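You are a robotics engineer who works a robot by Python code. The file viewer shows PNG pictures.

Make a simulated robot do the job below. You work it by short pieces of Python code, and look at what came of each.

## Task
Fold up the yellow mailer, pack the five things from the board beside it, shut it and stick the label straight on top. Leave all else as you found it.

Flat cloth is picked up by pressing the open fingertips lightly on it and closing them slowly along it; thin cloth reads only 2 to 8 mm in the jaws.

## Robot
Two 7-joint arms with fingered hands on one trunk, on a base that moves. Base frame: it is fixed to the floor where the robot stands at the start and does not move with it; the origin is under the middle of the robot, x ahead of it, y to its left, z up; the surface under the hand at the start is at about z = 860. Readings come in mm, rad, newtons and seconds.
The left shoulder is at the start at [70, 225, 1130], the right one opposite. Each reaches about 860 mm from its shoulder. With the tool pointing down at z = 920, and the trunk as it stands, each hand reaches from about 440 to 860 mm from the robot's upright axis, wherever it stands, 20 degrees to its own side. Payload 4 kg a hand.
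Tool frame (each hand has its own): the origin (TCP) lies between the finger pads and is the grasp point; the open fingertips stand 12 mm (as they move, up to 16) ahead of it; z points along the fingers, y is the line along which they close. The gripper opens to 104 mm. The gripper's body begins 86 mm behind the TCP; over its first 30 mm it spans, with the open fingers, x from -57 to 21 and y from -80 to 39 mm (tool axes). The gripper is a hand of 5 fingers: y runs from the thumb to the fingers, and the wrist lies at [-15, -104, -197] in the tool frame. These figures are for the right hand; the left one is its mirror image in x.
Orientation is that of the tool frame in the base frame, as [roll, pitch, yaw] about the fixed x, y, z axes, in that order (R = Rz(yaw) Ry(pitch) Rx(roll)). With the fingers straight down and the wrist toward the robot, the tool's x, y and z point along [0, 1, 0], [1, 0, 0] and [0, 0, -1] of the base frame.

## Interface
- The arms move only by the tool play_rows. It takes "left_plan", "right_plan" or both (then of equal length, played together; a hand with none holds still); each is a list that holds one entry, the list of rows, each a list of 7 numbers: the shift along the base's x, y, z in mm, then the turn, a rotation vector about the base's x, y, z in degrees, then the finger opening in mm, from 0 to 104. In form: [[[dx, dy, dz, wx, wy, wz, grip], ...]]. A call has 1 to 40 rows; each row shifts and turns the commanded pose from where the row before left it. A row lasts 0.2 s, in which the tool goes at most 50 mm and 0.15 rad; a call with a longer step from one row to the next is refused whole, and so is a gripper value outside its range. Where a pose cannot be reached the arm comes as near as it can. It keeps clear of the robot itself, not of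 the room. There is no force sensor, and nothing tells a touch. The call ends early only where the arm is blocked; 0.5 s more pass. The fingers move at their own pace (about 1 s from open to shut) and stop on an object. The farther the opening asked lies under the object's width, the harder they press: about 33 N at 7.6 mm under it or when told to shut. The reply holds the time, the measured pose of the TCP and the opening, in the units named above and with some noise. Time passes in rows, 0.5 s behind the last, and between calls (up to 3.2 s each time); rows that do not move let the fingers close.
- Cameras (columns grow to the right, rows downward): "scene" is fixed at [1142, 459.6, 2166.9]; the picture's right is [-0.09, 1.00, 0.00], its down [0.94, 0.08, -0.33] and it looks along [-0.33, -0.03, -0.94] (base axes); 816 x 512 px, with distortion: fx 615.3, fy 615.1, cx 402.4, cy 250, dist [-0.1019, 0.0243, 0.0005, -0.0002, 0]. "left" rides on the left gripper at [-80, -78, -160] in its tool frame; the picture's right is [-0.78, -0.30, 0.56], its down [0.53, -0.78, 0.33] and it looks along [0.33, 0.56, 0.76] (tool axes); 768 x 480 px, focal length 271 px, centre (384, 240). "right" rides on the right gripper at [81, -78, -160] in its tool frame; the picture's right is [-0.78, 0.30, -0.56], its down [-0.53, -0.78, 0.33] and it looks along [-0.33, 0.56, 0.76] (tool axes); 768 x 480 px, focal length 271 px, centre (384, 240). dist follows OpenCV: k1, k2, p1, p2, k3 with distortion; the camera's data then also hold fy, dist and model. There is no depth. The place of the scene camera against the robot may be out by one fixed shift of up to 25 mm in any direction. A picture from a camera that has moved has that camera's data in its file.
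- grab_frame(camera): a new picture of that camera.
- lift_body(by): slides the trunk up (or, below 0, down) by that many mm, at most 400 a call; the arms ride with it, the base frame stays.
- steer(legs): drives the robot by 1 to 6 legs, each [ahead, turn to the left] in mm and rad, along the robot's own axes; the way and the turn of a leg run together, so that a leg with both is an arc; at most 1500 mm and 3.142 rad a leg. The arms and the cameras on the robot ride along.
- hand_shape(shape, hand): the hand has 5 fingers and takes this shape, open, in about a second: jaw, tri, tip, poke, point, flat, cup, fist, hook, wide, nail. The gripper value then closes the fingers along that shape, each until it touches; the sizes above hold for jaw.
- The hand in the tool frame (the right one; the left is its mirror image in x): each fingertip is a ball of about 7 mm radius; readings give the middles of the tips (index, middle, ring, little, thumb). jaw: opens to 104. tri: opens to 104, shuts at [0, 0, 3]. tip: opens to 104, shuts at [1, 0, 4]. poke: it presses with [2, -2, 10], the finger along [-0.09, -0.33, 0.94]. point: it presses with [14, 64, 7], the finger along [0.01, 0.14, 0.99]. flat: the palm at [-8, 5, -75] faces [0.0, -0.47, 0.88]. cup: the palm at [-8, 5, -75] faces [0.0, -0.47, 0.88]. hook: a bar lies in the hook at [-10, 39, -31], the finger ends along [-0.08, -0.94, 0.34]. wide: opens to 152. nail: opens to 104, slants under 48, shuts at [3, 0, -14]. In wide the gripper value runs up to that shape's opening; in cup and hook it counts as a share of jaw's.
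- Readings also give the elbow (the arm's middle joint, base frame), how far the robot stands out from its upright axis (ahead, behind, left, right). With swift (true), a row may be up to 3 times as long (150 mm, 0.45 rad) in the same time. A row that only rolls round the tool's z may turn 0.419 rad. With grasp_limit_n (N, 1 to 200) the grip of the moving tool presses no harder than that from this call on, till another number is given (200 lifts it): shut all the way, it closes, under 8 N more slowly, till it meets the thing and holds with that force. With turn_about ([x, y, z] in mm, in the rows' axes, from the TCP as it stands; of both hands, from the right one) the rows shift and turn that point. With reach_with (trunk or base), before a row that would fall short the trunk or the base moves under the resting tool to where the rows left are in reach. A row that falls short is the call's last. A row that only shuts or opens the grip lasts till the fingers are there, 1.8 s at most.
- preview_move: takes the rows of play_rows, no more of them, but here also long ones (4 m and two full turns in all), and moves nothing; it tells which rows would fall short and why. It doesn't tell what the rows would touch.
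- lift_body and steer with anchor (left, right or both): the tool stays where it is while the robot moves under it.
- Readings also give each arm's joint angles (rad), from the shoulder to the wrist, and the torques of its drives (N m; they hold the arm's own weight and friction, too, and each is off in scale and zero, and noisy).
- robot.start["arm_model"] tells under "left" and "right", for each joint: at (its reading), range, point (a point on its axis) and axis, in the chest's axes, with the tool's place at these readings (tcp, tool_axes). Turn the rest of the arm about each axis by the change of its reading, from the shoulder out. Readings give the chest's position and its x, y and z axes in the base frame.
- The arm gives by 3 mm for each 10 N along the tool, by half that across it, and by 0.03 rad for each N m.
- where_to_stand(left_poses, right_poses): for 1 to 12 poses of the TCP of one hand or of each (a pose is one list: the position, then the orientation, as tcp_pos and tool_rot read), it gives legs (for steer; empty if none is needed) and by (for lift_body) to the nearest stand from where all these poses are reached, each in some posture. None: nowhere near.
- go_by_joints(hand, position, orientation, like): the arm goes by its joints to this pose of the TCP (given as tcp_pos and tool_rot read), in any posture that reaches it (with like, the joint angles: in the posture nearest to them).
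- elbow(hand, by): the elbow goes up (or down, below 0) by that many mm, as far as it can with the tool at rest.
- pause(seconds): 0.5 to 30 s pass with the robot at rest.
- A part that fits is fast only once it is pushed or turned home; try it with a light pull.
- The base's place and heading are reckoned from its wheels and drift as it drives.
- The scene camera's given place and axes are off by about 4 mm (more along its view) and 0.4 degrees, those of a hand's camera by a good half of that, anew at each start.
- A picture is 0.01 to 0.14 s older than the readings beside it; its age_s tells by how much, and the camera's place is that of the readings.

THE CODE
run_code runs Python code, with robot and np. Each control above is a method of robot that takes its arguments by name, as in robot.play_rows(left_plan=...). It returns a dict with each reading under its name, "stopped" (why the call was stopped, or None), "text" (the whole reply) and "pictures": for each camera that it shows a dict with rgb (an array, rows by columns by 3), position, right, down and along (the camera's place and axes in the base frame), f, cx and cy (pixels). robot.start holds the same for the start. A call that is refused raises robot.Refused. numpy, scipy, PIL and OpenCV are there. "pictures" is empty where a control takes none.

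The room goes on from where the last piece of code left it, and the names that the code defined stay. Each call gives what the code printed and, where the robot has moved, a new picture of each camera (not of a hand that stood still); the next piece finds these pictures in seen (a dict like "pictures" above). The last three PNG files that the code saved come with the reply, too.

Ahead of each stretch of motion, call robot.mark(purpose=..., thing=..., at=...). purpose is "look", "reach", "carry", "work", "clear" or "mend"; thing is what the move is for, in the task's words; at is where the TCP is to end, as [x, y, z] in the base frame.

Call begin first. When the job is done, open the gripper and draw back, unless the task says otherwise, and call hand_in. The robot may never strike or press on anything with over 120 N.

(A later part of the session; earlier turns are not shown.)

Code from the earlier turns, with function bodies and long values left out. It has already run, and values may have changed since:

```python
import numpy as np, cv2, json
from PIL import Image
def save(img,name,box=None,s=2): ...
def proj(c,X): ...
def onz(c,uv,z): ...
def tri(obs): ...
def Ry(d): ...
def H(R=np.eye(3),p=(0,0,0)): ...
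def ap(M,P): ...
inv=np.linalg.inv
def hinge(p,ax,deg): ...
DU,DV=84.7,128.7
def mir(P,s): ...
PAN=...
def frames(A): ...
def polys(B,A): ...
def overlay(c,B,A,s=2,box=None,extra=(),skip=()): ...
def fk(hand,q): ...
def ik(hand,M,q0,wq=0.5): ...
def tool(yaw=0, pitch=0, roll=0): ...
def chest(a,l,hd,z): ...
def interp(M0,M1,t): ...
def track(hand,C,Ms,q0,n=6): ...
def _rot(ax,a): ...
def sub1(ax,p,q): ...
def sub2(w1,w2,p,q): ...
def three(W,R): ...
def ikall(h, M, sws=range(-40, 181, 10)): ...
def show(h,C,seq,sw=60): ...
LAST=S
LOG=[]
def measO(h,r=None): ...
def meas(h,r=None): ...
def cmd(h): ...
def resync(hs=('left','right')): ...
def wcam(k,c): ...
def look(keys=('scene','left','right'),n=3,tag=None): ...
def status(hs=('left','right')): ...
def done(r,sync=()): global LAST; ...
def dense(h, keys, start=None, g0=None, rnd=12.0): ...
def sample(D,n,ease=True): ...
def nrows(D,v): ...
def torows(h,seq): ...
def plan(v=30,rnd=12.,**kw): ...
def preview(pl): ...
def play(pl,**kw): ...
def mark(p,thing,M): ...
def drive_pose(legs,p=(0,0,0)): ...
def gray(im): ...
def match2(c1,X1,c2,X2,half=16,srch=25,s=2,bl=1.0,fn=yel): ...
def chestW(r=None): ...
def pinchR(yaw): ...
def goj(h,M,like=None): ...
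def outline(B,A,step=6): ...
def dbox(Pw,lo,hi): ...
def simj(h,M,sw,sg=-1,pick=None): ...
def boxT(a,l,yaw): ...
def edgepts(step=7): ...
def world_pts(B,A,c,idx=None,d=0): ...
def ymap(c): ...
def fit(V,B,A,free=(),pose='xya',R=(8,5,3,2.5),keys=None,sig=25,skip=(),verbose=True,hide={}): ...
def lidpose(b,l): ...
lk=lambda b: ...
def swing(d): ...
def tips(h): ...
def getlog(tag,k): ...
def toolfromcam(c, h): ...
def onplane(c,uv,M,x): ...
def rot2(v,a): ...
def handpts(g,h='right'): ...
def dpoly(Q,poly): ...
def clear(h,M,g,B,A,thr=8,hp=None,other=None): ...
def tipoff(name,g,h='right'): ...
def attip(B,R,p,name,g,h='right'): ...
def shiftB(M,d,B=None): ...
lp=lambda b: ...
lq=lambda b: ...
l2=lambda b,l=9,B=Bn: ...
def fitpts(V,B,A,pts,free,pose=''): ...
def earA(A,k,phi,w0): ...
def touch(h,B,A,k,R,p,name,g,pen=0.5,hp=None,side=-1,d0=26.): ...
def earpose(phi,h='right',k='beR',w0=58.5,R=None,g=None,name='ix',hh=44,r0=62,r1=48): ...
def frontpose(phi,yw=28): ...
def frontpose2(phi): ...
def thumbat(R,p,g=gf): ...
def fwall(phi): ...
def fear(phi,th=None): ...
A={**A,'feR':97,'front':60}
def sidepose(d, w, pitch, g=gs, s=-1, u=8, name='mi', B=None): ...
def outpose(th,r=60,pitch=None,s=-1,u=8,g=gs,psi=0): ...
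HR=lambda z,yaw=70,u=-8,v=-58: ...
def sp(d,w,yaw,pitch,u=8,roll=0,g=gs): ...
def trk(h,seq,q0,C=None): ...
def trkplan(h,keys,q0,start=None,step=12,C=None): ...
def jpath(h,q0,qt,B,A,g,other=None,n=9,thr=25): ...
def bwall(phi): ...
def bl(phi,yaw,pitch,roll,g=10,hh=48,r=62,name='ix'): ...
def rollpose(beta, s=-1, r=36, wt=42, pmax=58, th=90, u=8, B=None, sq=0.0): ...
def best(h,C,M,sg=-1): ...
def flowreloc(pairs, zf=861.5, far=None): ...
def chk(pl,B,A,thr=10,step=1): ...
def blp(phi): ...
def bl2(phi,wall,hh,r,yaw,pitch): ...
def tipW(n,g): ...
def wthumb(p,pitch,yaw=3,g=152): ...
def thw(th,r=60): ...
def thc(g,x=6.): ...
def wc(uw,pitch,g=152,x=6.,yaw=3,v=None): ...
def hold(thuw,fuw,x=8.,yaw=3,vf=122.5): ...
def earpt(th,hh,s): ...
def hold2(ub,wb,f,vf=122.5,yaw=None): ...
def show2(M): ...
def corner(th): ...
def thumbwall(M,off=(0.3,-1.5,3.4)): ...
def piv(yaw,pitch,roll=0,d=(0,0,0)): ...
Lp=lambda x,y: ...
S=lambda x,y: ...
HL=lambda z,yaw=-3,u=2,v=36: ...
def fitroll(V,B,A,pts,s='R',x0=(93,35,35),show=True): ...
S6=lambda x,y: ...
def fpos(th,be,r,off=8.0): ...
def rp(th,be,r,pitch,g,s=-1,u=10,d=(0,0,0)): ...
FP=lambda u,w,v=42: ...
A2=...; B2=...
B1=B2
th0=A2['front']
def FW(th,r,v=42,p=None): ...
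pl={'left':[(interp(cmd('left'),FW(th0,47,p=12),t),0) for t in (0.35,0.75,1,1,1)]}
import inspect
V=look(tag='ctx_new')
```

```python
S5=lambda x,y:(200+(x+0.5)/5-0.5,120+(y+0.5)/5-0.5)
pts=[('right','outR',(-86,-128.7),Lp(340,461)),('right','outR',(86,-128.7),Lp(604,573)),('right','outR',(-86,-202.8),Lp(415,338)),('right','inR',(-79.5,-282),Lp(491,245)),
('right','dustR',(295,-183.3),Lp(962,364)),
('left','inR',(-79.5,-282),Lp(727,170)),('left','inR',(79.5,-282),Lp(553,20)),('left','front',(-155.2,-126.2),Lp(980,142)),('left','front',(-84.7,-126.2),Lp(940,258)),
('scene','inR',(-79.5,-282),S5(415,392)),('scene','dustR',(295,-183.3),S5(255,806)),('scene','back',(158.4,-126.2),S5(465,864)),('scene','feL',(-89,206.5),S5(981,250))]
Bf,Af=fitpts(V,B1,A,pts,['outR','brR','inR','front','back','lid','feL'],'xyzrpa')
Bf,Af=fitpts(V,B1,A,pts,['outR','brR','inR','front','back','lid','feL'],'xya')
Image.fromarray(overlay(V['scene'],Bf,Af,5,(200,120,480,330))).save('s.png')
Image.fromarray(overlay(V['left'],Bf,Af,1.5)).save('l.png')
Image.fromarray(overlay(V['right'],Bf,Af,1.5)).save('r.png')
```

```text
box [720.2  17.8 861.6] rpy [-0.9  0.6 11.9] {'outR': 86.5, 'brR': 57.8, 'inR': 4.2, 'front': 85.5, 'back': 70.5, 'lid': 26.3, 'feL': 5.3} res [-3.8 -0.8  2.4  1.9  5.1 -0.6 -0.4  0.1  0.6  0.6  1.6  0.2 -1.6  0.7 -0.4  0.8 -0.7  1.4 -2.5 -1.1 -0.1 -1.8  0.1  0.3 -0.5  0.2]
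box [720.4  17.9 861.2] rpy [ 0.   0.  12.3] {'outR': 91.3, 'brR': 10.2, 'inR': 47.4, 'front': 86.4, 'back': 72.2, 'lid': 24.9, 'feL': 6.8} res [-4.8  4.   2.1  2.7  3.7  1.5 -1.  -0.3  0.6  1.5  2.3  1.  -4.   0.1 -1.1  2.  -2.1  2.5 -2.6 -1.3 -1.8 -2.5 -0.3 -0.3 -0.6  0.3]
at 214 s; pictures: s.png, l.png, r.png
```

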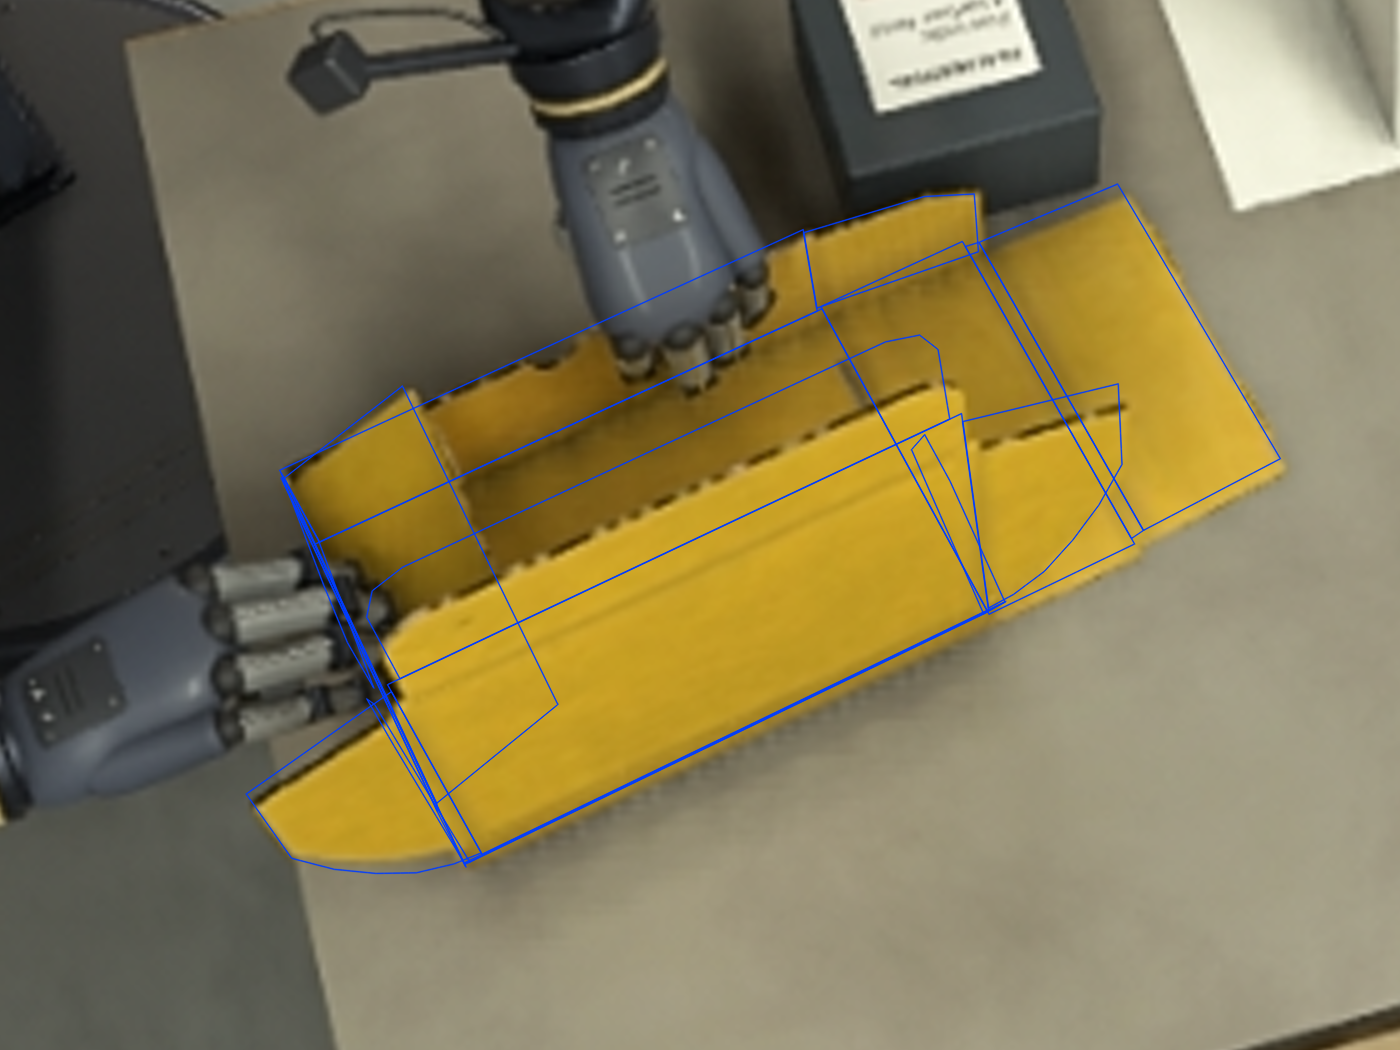

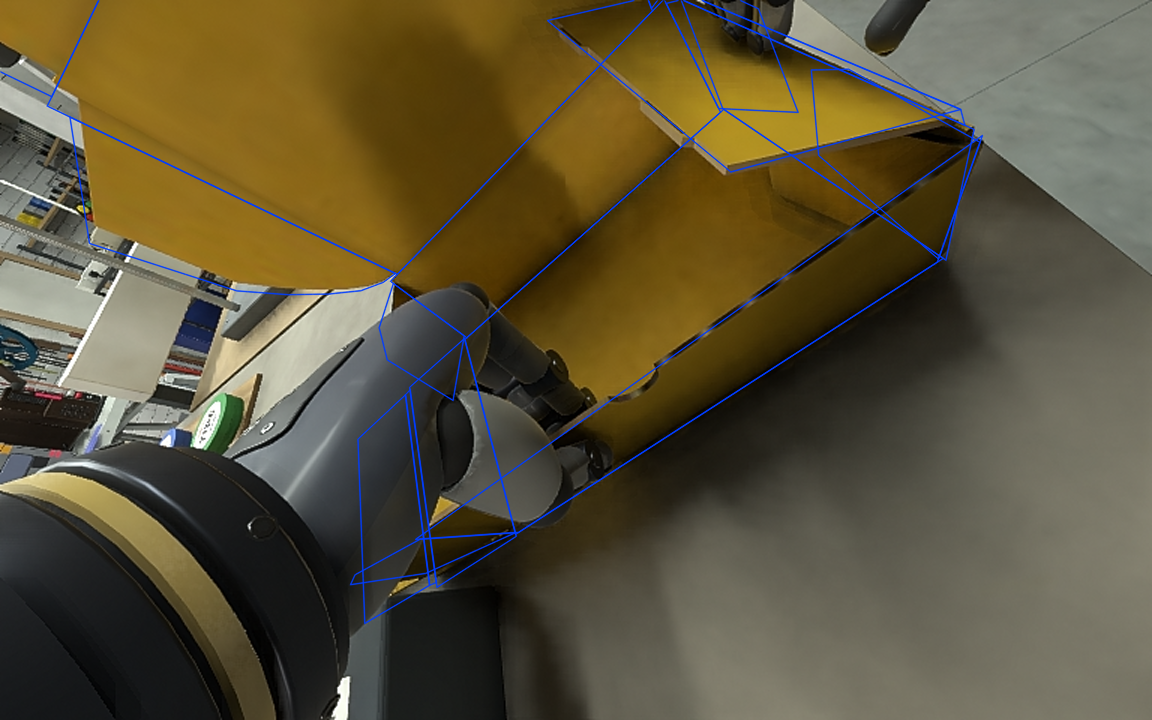

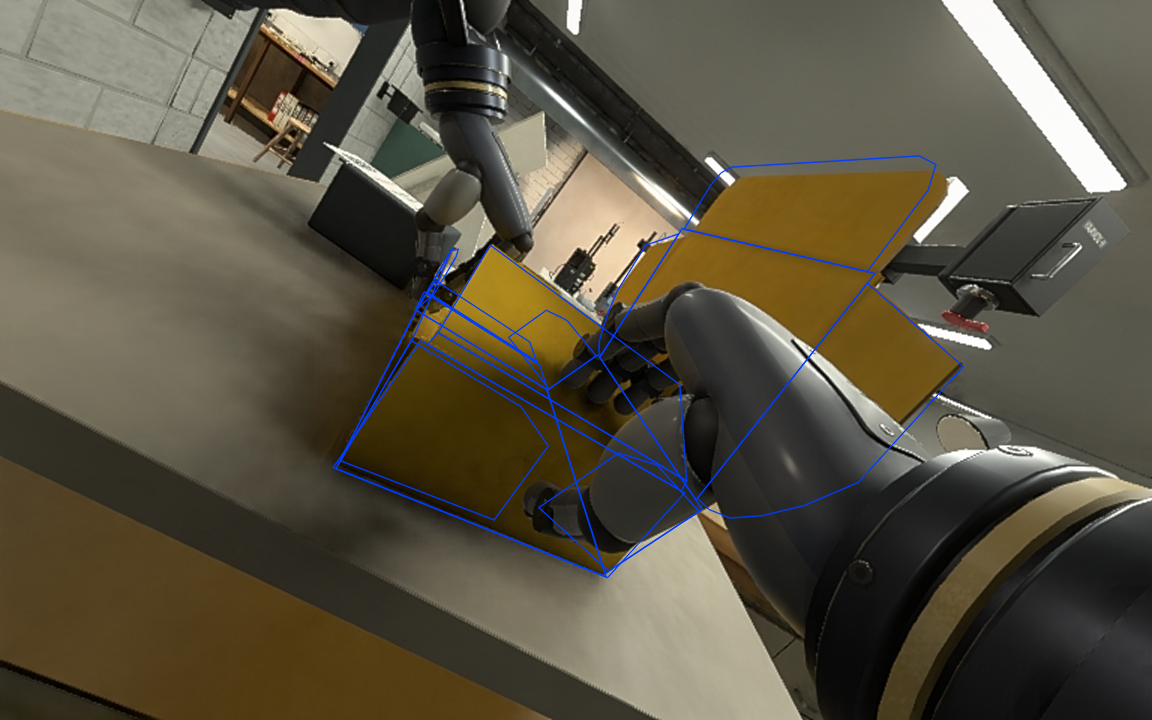

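```python
pts2=pts+[('scene','lid',(324.1,-118),S5(400,700)),('scene','lid',(324.1,118),S5(978,447)),('right','lid',(324.1,-118),Lp(880,283)),('left','back',(158.4,126.2),Lp(395,274)),('left','dustL',(295,183.3),Lp(93,232)),('scene','dustL',(295,183.3),S5(1128,408))]
Bf,Af=fitpts(V,B1,A,pts2,['outR','brR','inR','front','back','lid','feL','dustL','dustR'],'xyzrpa')
Bg,Ag=fit(V,Bf,Af,free=['outR','brR','inR','front','back','lid','feL','dustL','dustR','tuck','outL','inL'],pose='xyzrpa')
Image.fromarray(overlay(V['scene'],Bg,Ag,5,(200,120,480,330))).save('s.png')
Image.fromarray(overlay(V['left'],Bg,Ag,1.5)).save('l.png')
Image.fromarray(overlay(V['right'],Bg,Ag,1.5)).save('r.png')
```

```text
box [720.4  18.3 863.3] rpy [-0.2  0.6 11.8] {'outR': 87.0, 'brR': 57.8, 'inR': 4.4, 'front': 85.7, 'back': 69.4, 'lid': 26.2, 'feL': 6.1, 'dustL': -0.4, 'dustR': 6.1} res [-3.6 -1.2  2.3  1.7  4.8 -0.5 -0.4  0.1  0.4  1.3  1.4  0.4 -1.4  0.3 -0.1  0.2 -1.7  2.1 -2.5 -1.1 -1.6 -2.4  0.1  1.   0.1 -0.  -0.7  0.9 -0.6 -1.9  2.2 -0.9 -2.9  1.6  2.3  0.5  0.3 -0.7]
box [724.5  19.3 860.3] rpy [-0.3 -1.1 11.5] {'outR': '89.0±0.0', 'brR': '54.4±0.0', 'inR': '1.8±0.0', 'front': '84.6±0.0', 'back': '70.7±0.0', 'lid': '23.3±0.0', 'feL': '-0.4±0.0', 'dustL': '-0.3±0.0', 'dustR': '7.5±0.0', 'tuck': '-0.8±0.0', 'outL': '1.3±0.0', 'inL': '1.2±0.0'} n [('scene', 307), ('left', 68), ('right', 207)] med 0.5
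at 214 s; pictures: s.png, l.png, r.png
```

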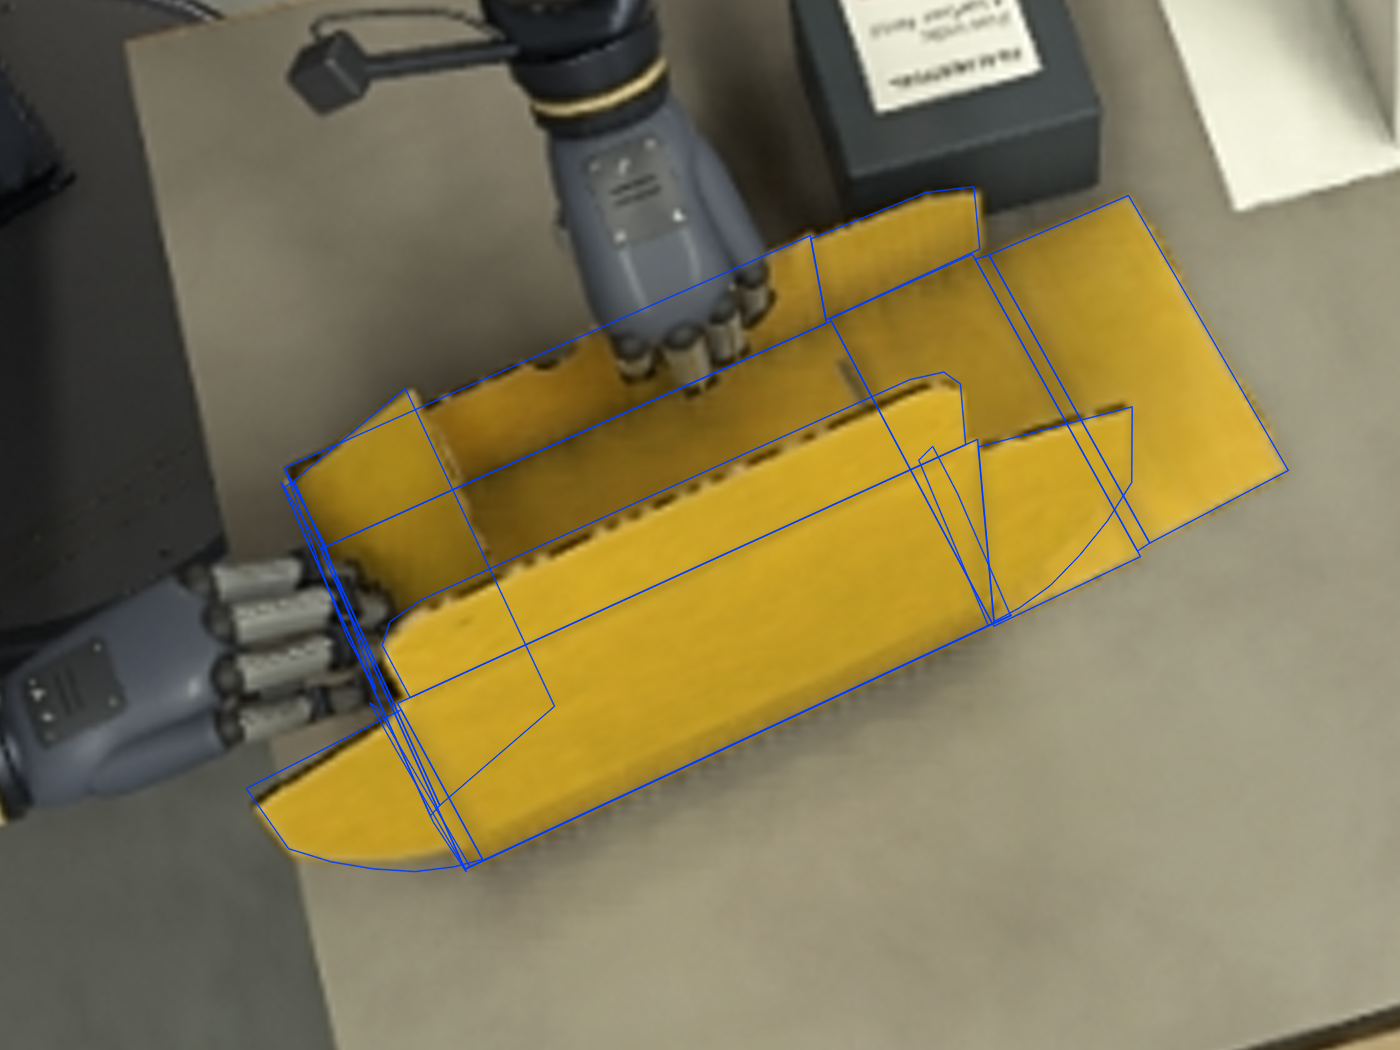

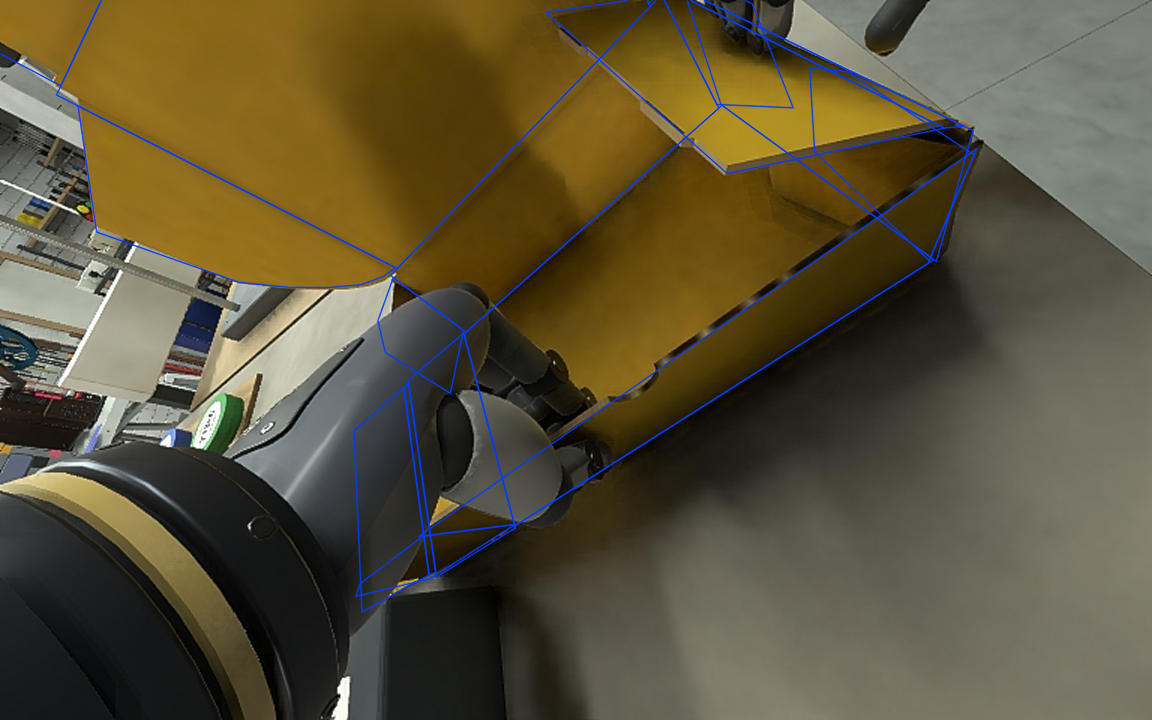

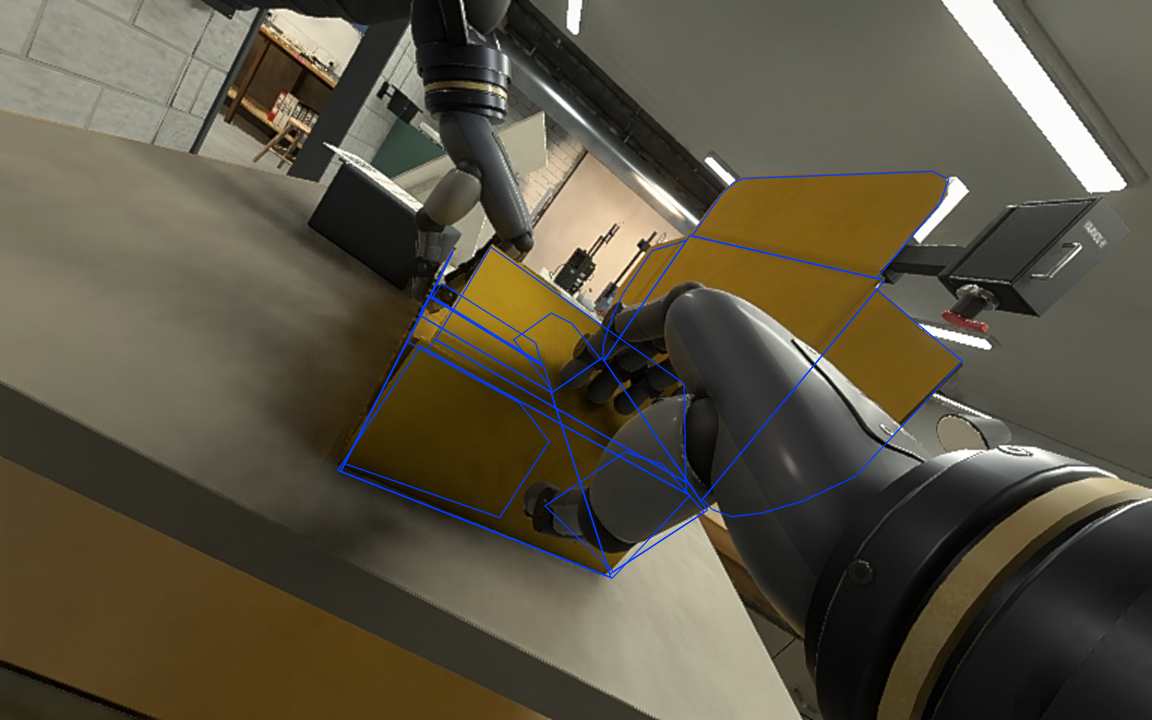

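```python
V=look(n=10,tag='ctx_new2')
im=V['left']['rgb'].astype(float)[0:220,380:680]
g=im[...,0]*0.6+im[...,1]*0.4
from scipy.ndimage import gaussian_filter
gg=np.log(gaussian_filter(g,0.7)+5); gg=gg-gaussian_filter(gg,12)*0.85
gg=np.clip((gg-np.median(gg))/0.35*127+127,0,255).astype(np.uint8)
save(gg,'l.png',s=4)
o=overlay(V['left'],Bf,Af,4,(380,0,680,220)); Image.fromarray(o).save('l2.png')
save(np.clip(V['right']['rgb'].astype(float)*1.8,0,255).astype(np.uint8),'r.png',box=(200,130,500,400),s=4)
```

```text
at 214 s; pictures: l.png, l2.png, r.png
```

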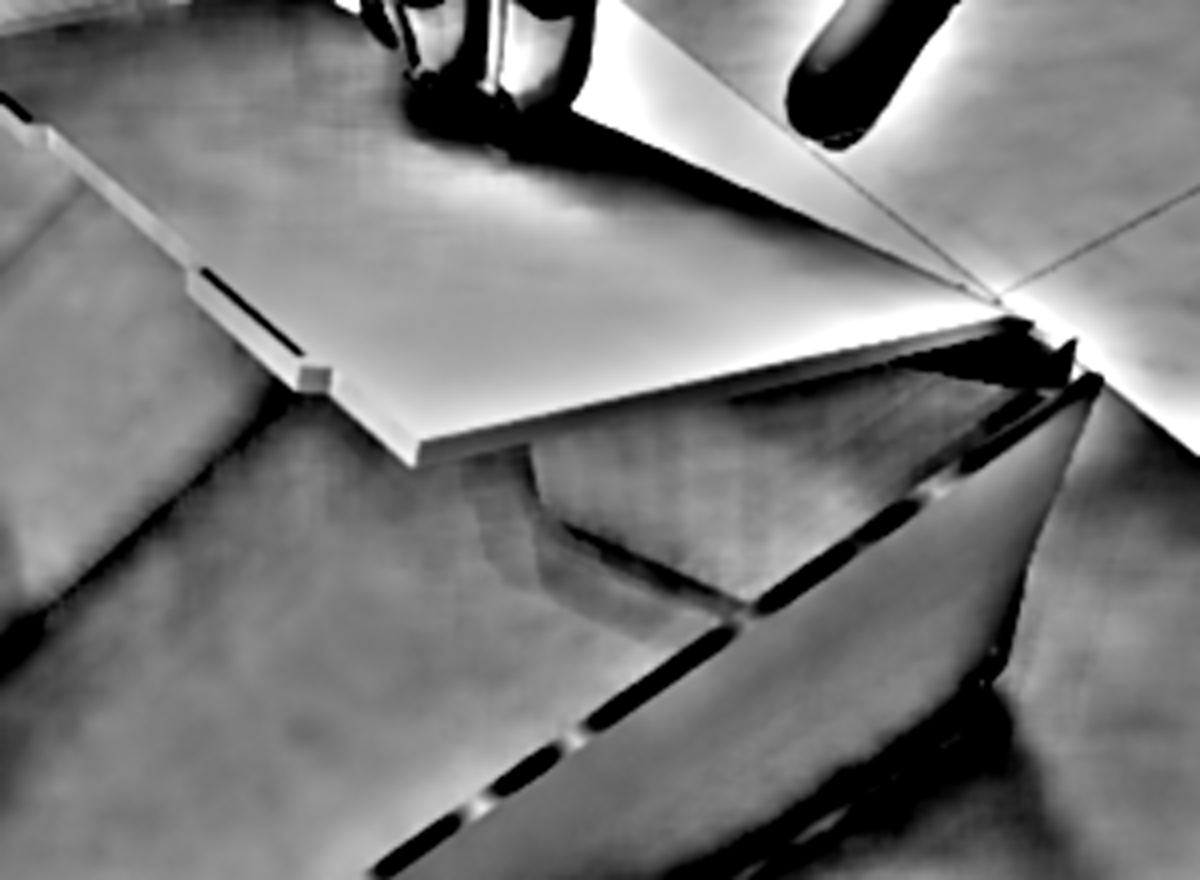

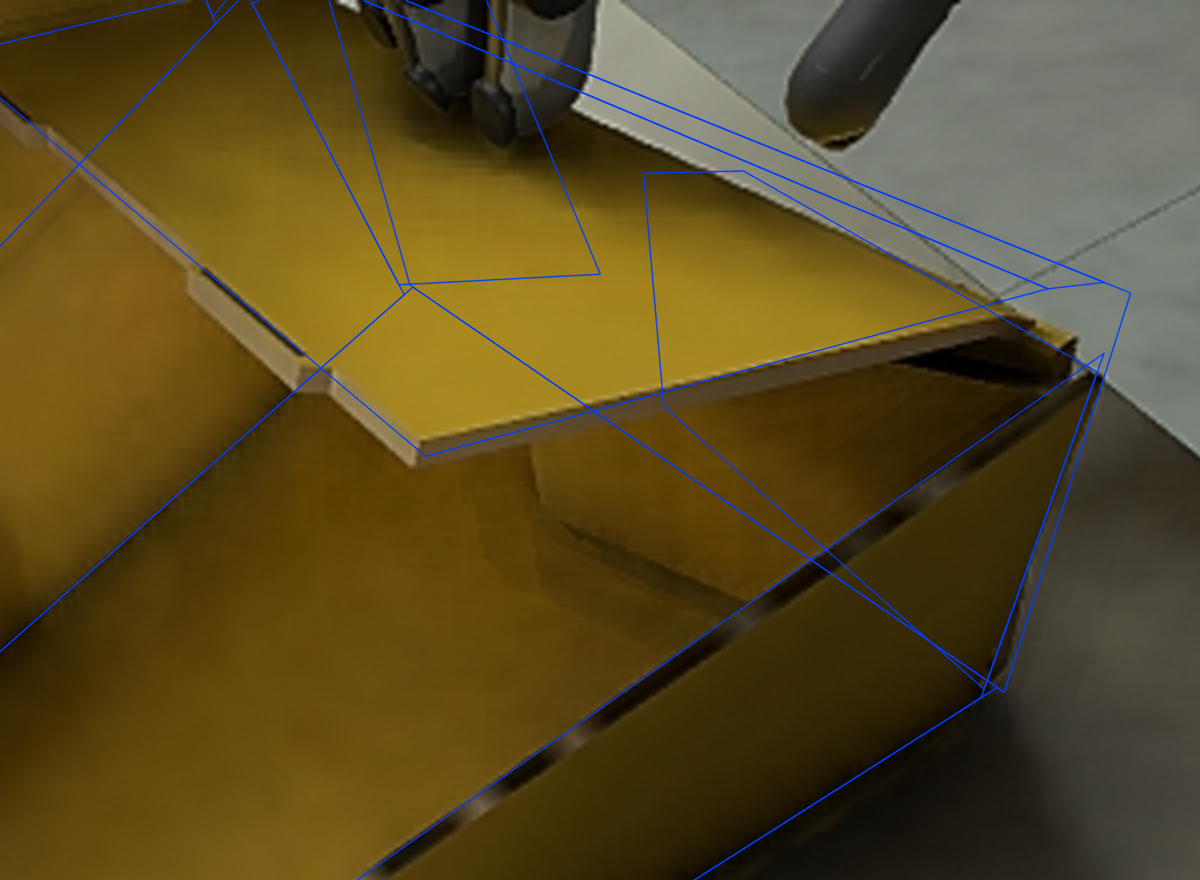

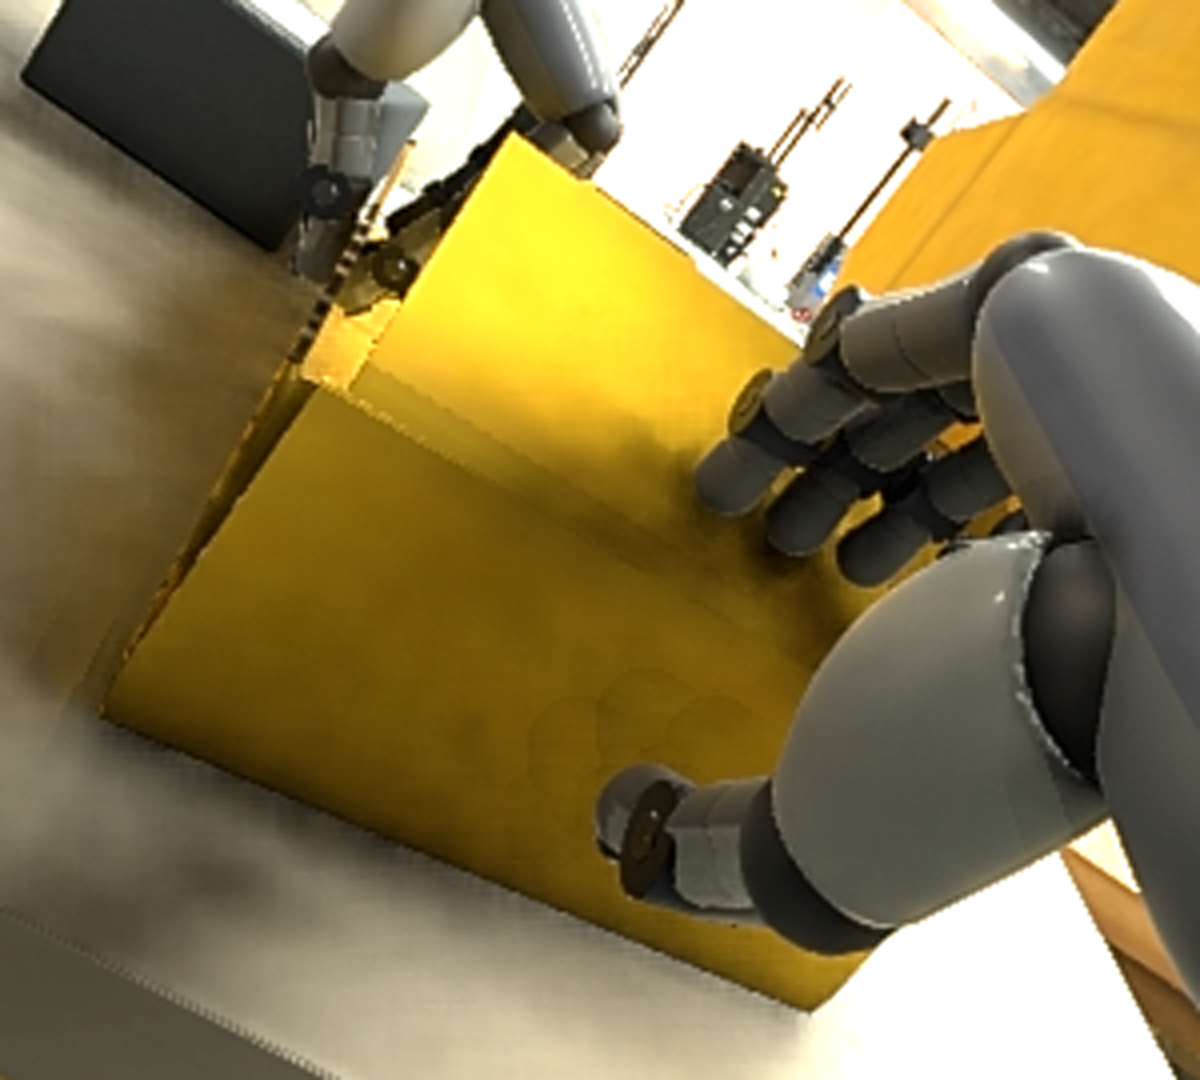

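```python
L4=lambda x,y:(380+(x+0.5)/4-0.5,(y+0.5)/4-0.5)
for fe in [86,95,100,105,110,115,120]:
    F=frames({**Af,'feR':fe})
    print(fe,[((proj(V['left'],ap(Bf@F['feR'],[p[0],p[1],0]))-[380,0]+0.5)*4).round() for p in [(-89,-206.5),(-141,-206.5),(-153,-183),(-87.5,-126.2)]])
print()
for be in [86,95,100,105,110,115,120]:
    F=frames({**Af,'beR':be})
    print(be,[((proj(V['left'],ap(Bf@F['beR'],[p[0],p[1],0]))-[380,0]+0.5)*4).round() for p in [(89,-206.5),(141,-206.5),(153,-183),(87.5,-126.2)]])
print([ (i,t,k) for i,(t,k,c,o) in enumerate(LOG) if k=='left'][-16:])
```

```text
86 [array([665., 405.]), array([645., 172.]), array([745., 170.]), array([984., 689.])]
95 [array([606., 453.]), array([572., 235.]), array([683., 222.]), array([984., 689.])]
100 [array([576., 480.]), array([536., 272.]), array([653., 251.]), array([984., 689.])]
105 [array([550., 509.]), array([503., 308.]), array([626., 282.]), array([984., 689.])]
110 [array([526., 538.]), array([474., 346.]), array([602., 312.]), array([984., 689.])]
115 [array([506., 568.]), array([449., 383.]), array([581., 343.]), array([984., 689.])]
120 [array([488., 598.]), array([427., 421.]), array([563., 374.]), array([984., 689.])]

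86 [array([592., 281.]), array([472.,  -5.]), array([373., -46.]), array([399., 285.])]
95 [array([531., 332.]), array([405.,  60.]), array([330.,  -3.]), array([399., 285.])]
100 [array([497., 359.]), array([367.,  94.]), array([306.,  20.]), array([399., 285.])]
105 [array([462., 384.]), array([330., 127.]), array([282.,  44.]), array([399., 285.])]
110 [array([428., 407.]), array([293., 159.]), array([258.,  66.]), array([399., 285.])]
115 [array([394., 428.]), array([259., 188.]), array([235.,  87.]), array([399., 285.])]
120 [array([362., 447.]), array([225., 215.]), array([213., 107.]), array([399., 285.])]
[(126, 'land2', 'left'), (129, 'hold2', 'left'), (132, 'hold3', 'left'), (135, 'hold4', 'left'), (138, 'preroll', 'left'), (141, 'roll1', 'left'), (144, 'settle', 'left'), (147, 'floor2', 'left'), (150, 'roll1b', 'left'), (153, 'roll2', 'left'), (156, 'roll3', 'left'), (159, 'roll4', 'left'), (162, 'frontpinch', 'left'), (165, 'frontpinch2', 'left'), (168, 'ctx_new', 'left'), (171, 'ctx_new2', 'left')]
at 214 s; pictures: none, as the robot has not moved
```

```python
R4=lambda x,y:(200+(x+0.5)/4-0.5,130+(y+0.5)/4-0.5)
Bx=boxT(720.5,18.3,11.9)
def tb(*o):
    X,r=tri([(V[c],p) for c,p in o]); return ap(inv(Bx),X).round(1),np.round(r,1)
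print('outer top front',tb(('left',L4(1074,343)),('right',R4(322,388))))
print('front top right',tb(('left',L4(1100,375)),('right',R4(288,364))))
print('inner hinge front',tb(('left',L4(1015,315)),('right',R4(367,362))))
print('inner free front',tb(('left',L4(420,443)),('right',R4(514,132)),('scene',S5(415,392))))
print('outer bottom front',ap(inv(Bx),onz(V['right'],R4(103,712),860.5)).round(1),' back',ap(inv(Bx),onz(V['right'],R4(812,1010),860.5)).round(1))
print('front bottom right',ap(inv(Bx),onz(V['left'],L4(990,685),860.5)).round(1))
print('tips R',ap(inv(Bx),np.array(tips('right'))).round(1) if True else '')
print('tips L',ap(inv(Bx),np.array(tips('left'))).round(1))
save(V['left']['rgb'],'l.png',box=(590,50,680,190),s=8)
save(np.clip(V['right']['rgb'].astype(float)*1.8,0,255).astype(np.uint8),'r.png',box=(210,170,330,320),s=8)
```

```text
outer top front (array([ -85.1, -127.9,   74.2]), array([[0.4, 0.3],
       [0.4, 0. ]]))
front top right (array([ -90.8, -126. ,   74.3]), array([[1.4, 1. ],
       [1.2, 0.1]]))
inner hinge front (array([ -81.5, -123.7,   80.3]), array([[0.1, 0.1],
       [0.1, 0. ]]))
inner free front (array([-76.4, -62.7, 118.1]), array([[-5.6,  3.6],
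       [ 0.9,  1.9],
       [-1.3, -0.6]]))
outer bottom front [ -84.1 -124.1   -0.7]  back [  85.9 -125.5   -0.7]
front bottom right [ -82.7 -130.    -0.7]
tips R [[ -13.7 -116.6   94.3]
 [   5.1 -116.1   93.6]
 [  20.7 -119.1   96.8]
 [  34.4 -128.   107.3]
 [  -9.2 -164.1   49.9]]
tips L [[-82.3  33.6  40.4]
 [-81.9  49.   39.5]
 [-80.7  65.4  43.4]
 [-78.1  80.9  55.5]
 [-93.1  38.9  40.9]]
at 214 s; pictures: l.png, r.png
```

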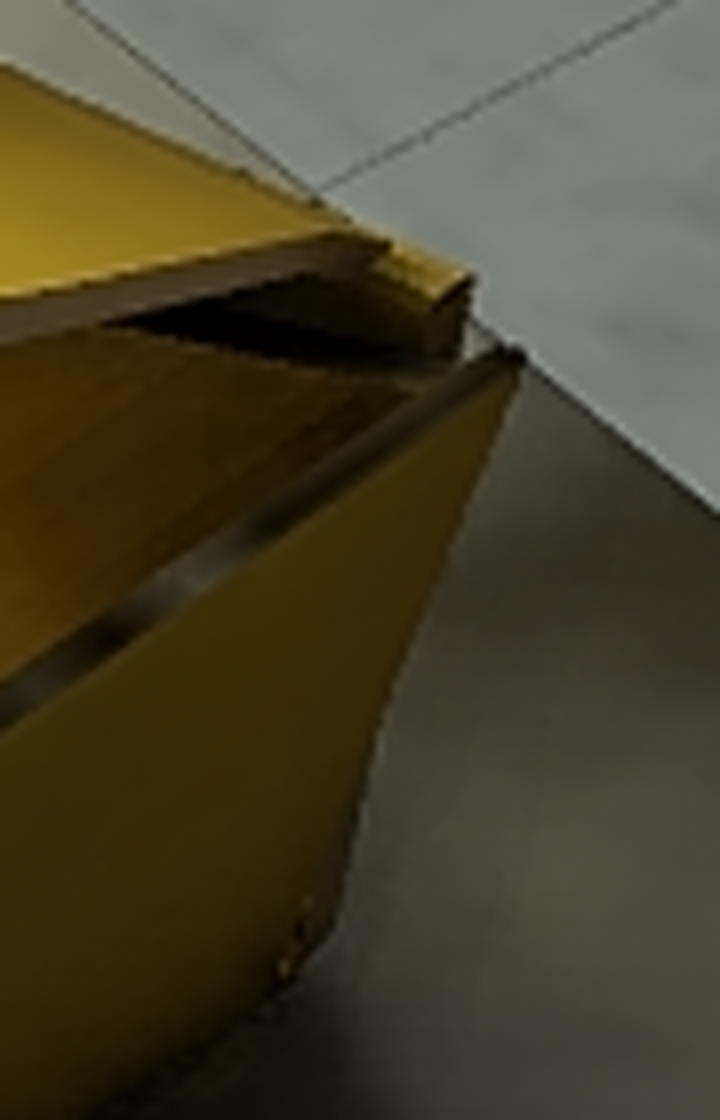

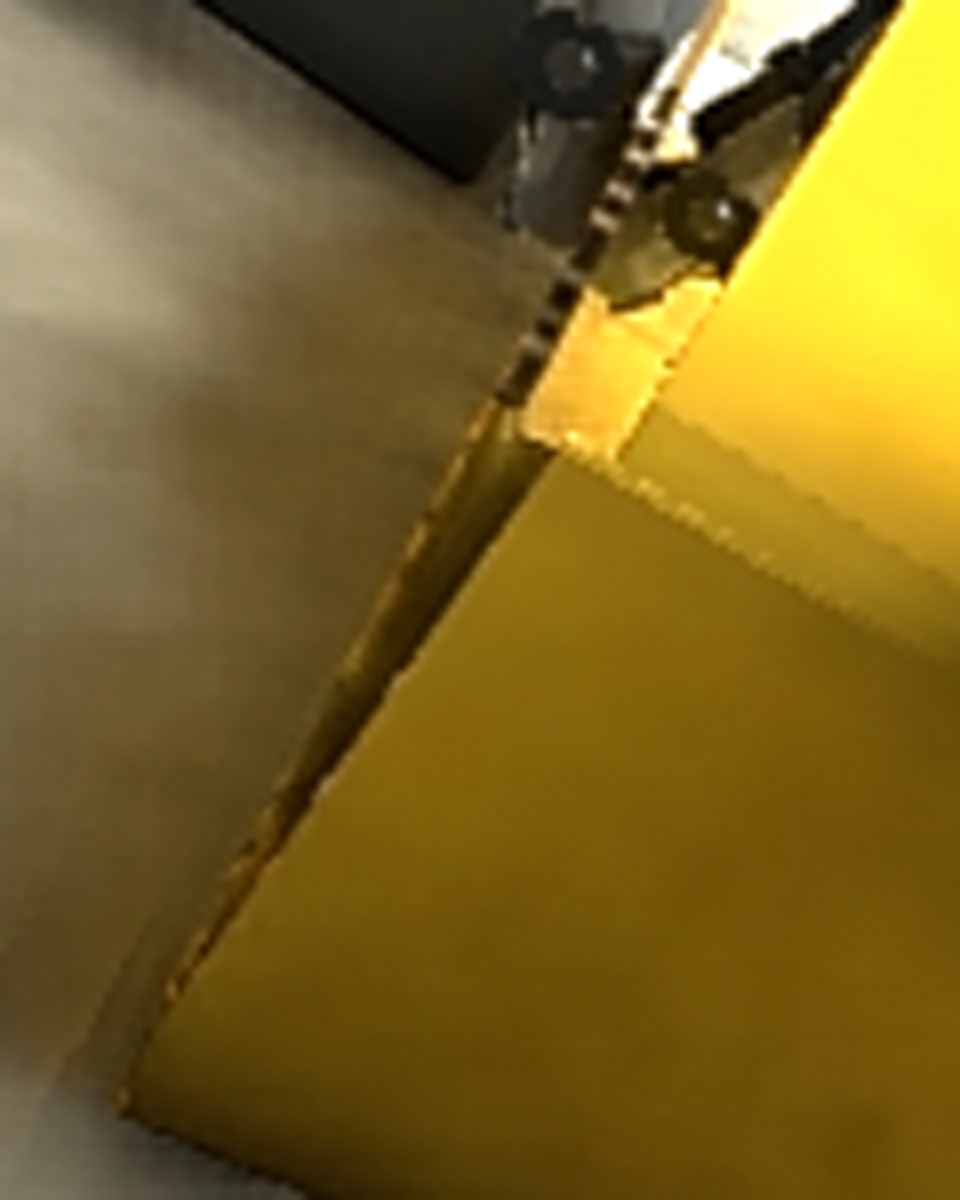

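```python
tags=['floor2','roll1b','roll2','roll3','roll4','frontpinch','frontpinch2']
ims=[];iml=[]
for tg in tags[:6]:
    Vt={k:c for (t,k,c,o) in LOG if t==tg}
    im=cv2.resize(Vt['scene']['rgb'][150:310,220:440],None,fx=3,fy=3,interpolation=cv2.INTER_CUBIC); cv2.putText(im,tg,(5,25),0,0.8,(255,0,0),2); ims.append(im)
    im=np.clip(Vt['left']['rgb'].astype(float)*1.3,0,255).astype(np.uint8).copy(); cv2.putText(im,tg,(5,25),0,0.8,(255,0,0),2); iml.append(im)
Image.fromarray(np.vstack([np.hstack(ims[i:i+2]) for i in (0,2,4)])).save('s.png')
Image.fromarray(np.vstack([np.hstack(iml[i:i+2]) for i in (0,2,4)])).save('l.png')
```

```text
at 214 s; pictures: s.png, l.png
```

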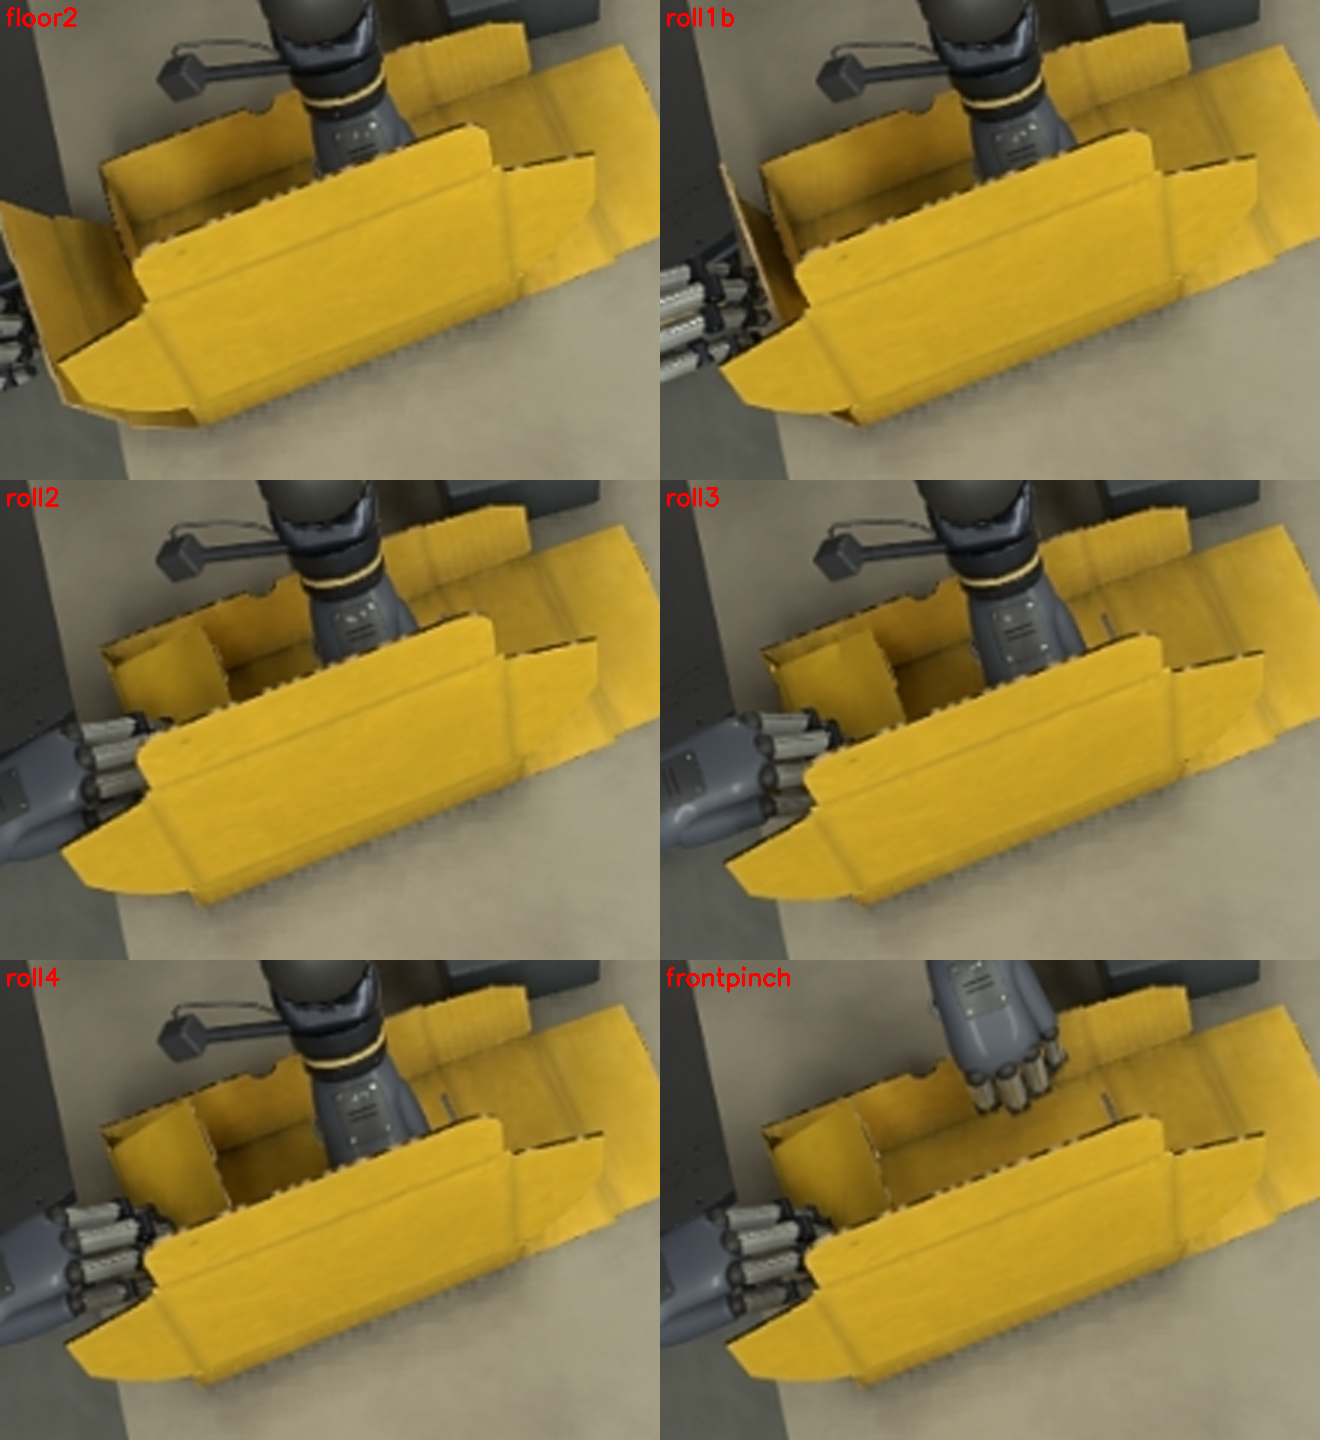

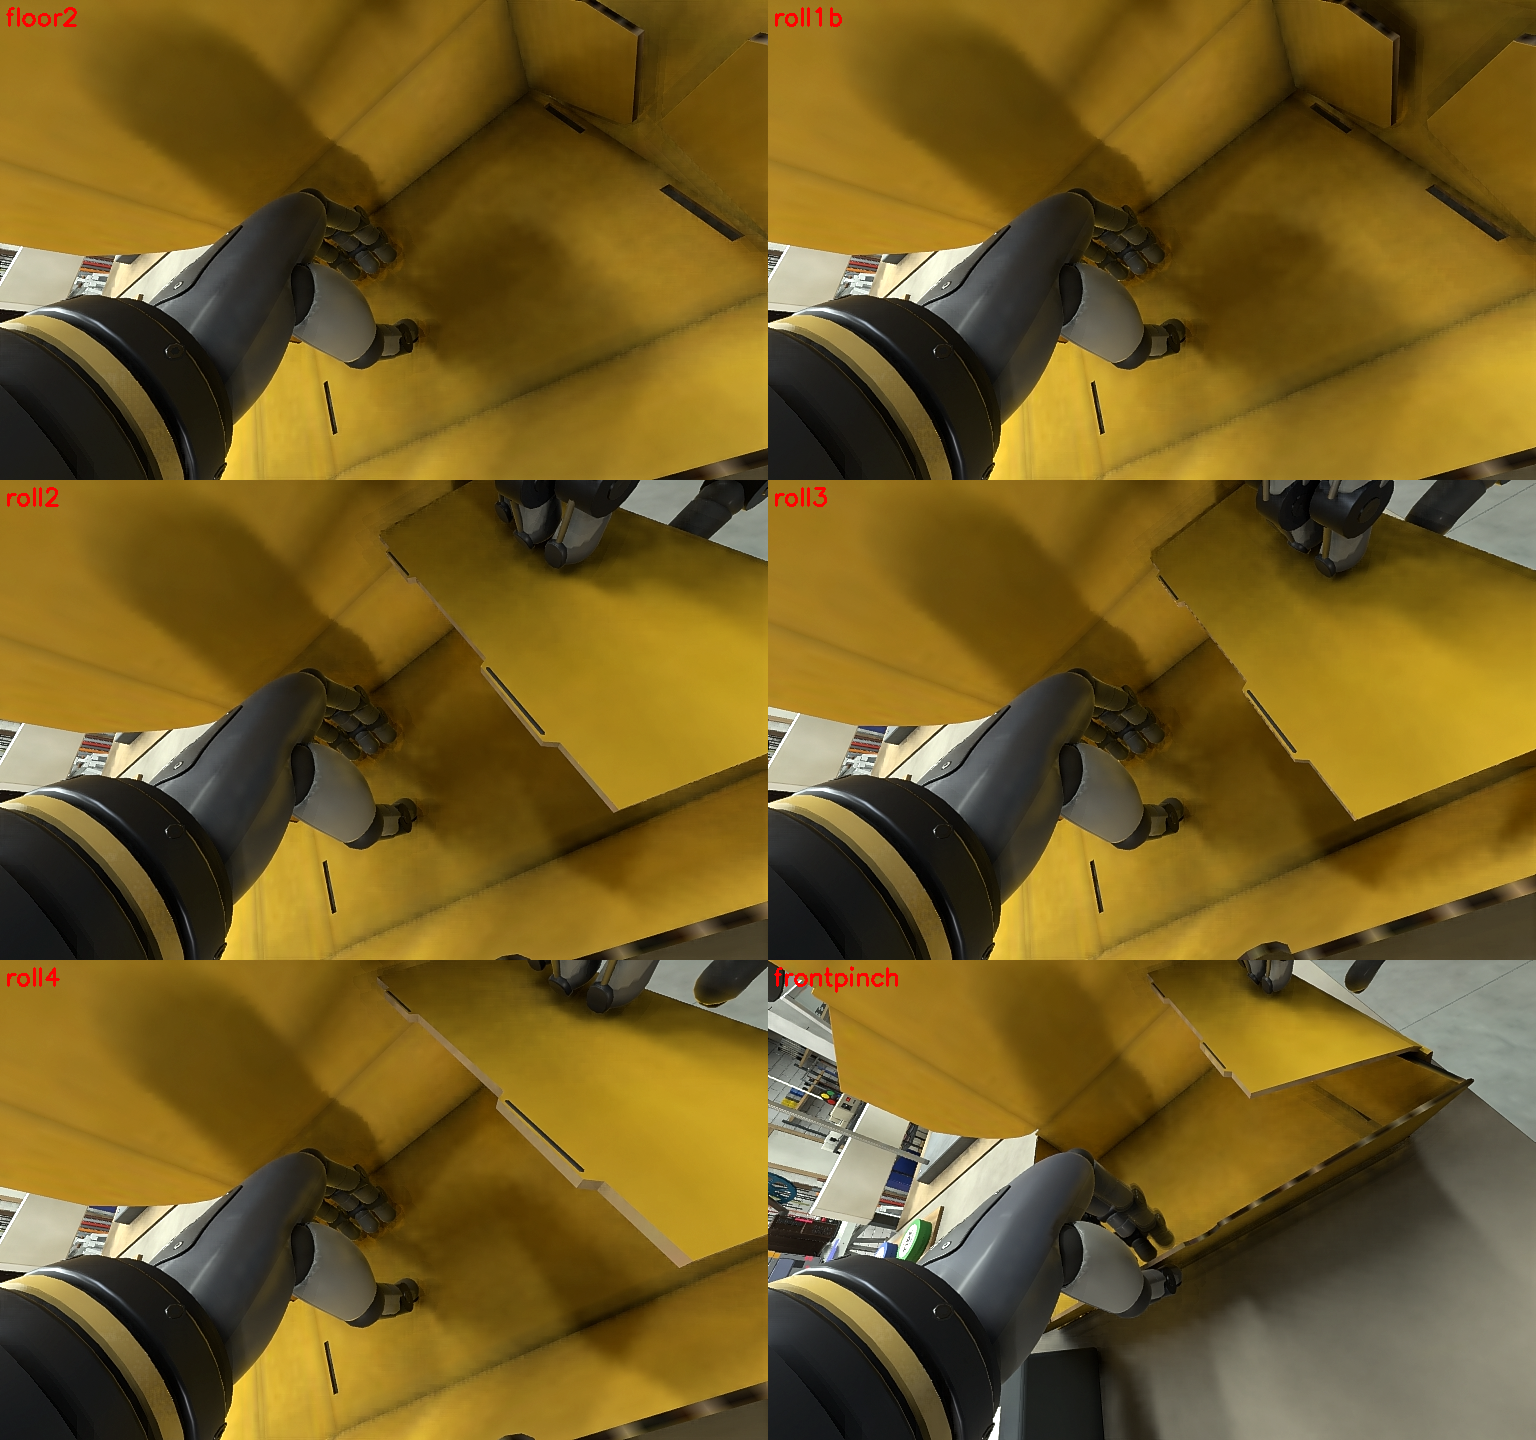

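```python
Vt={k:getlog('roll1b',k) for k in ('scene','left','right')}
save(np.clip(Vt['left']['rgb'].astype(float)*1.5,0,255).astype(np.uint8),'l.png',box=(468,0,768,280),s=4)
Ax={**A,'back':72,'lid':22,'front':73,'beR':90,'feR':90,'outR':85,'brR':5,'inR':5}
Image.fromarray(overlay(Vt['left'],B1,Ax,4,(468,0,768,280))).save('l2.png')
```

```text
at 214 s; pictures: l.png, l2.png
```

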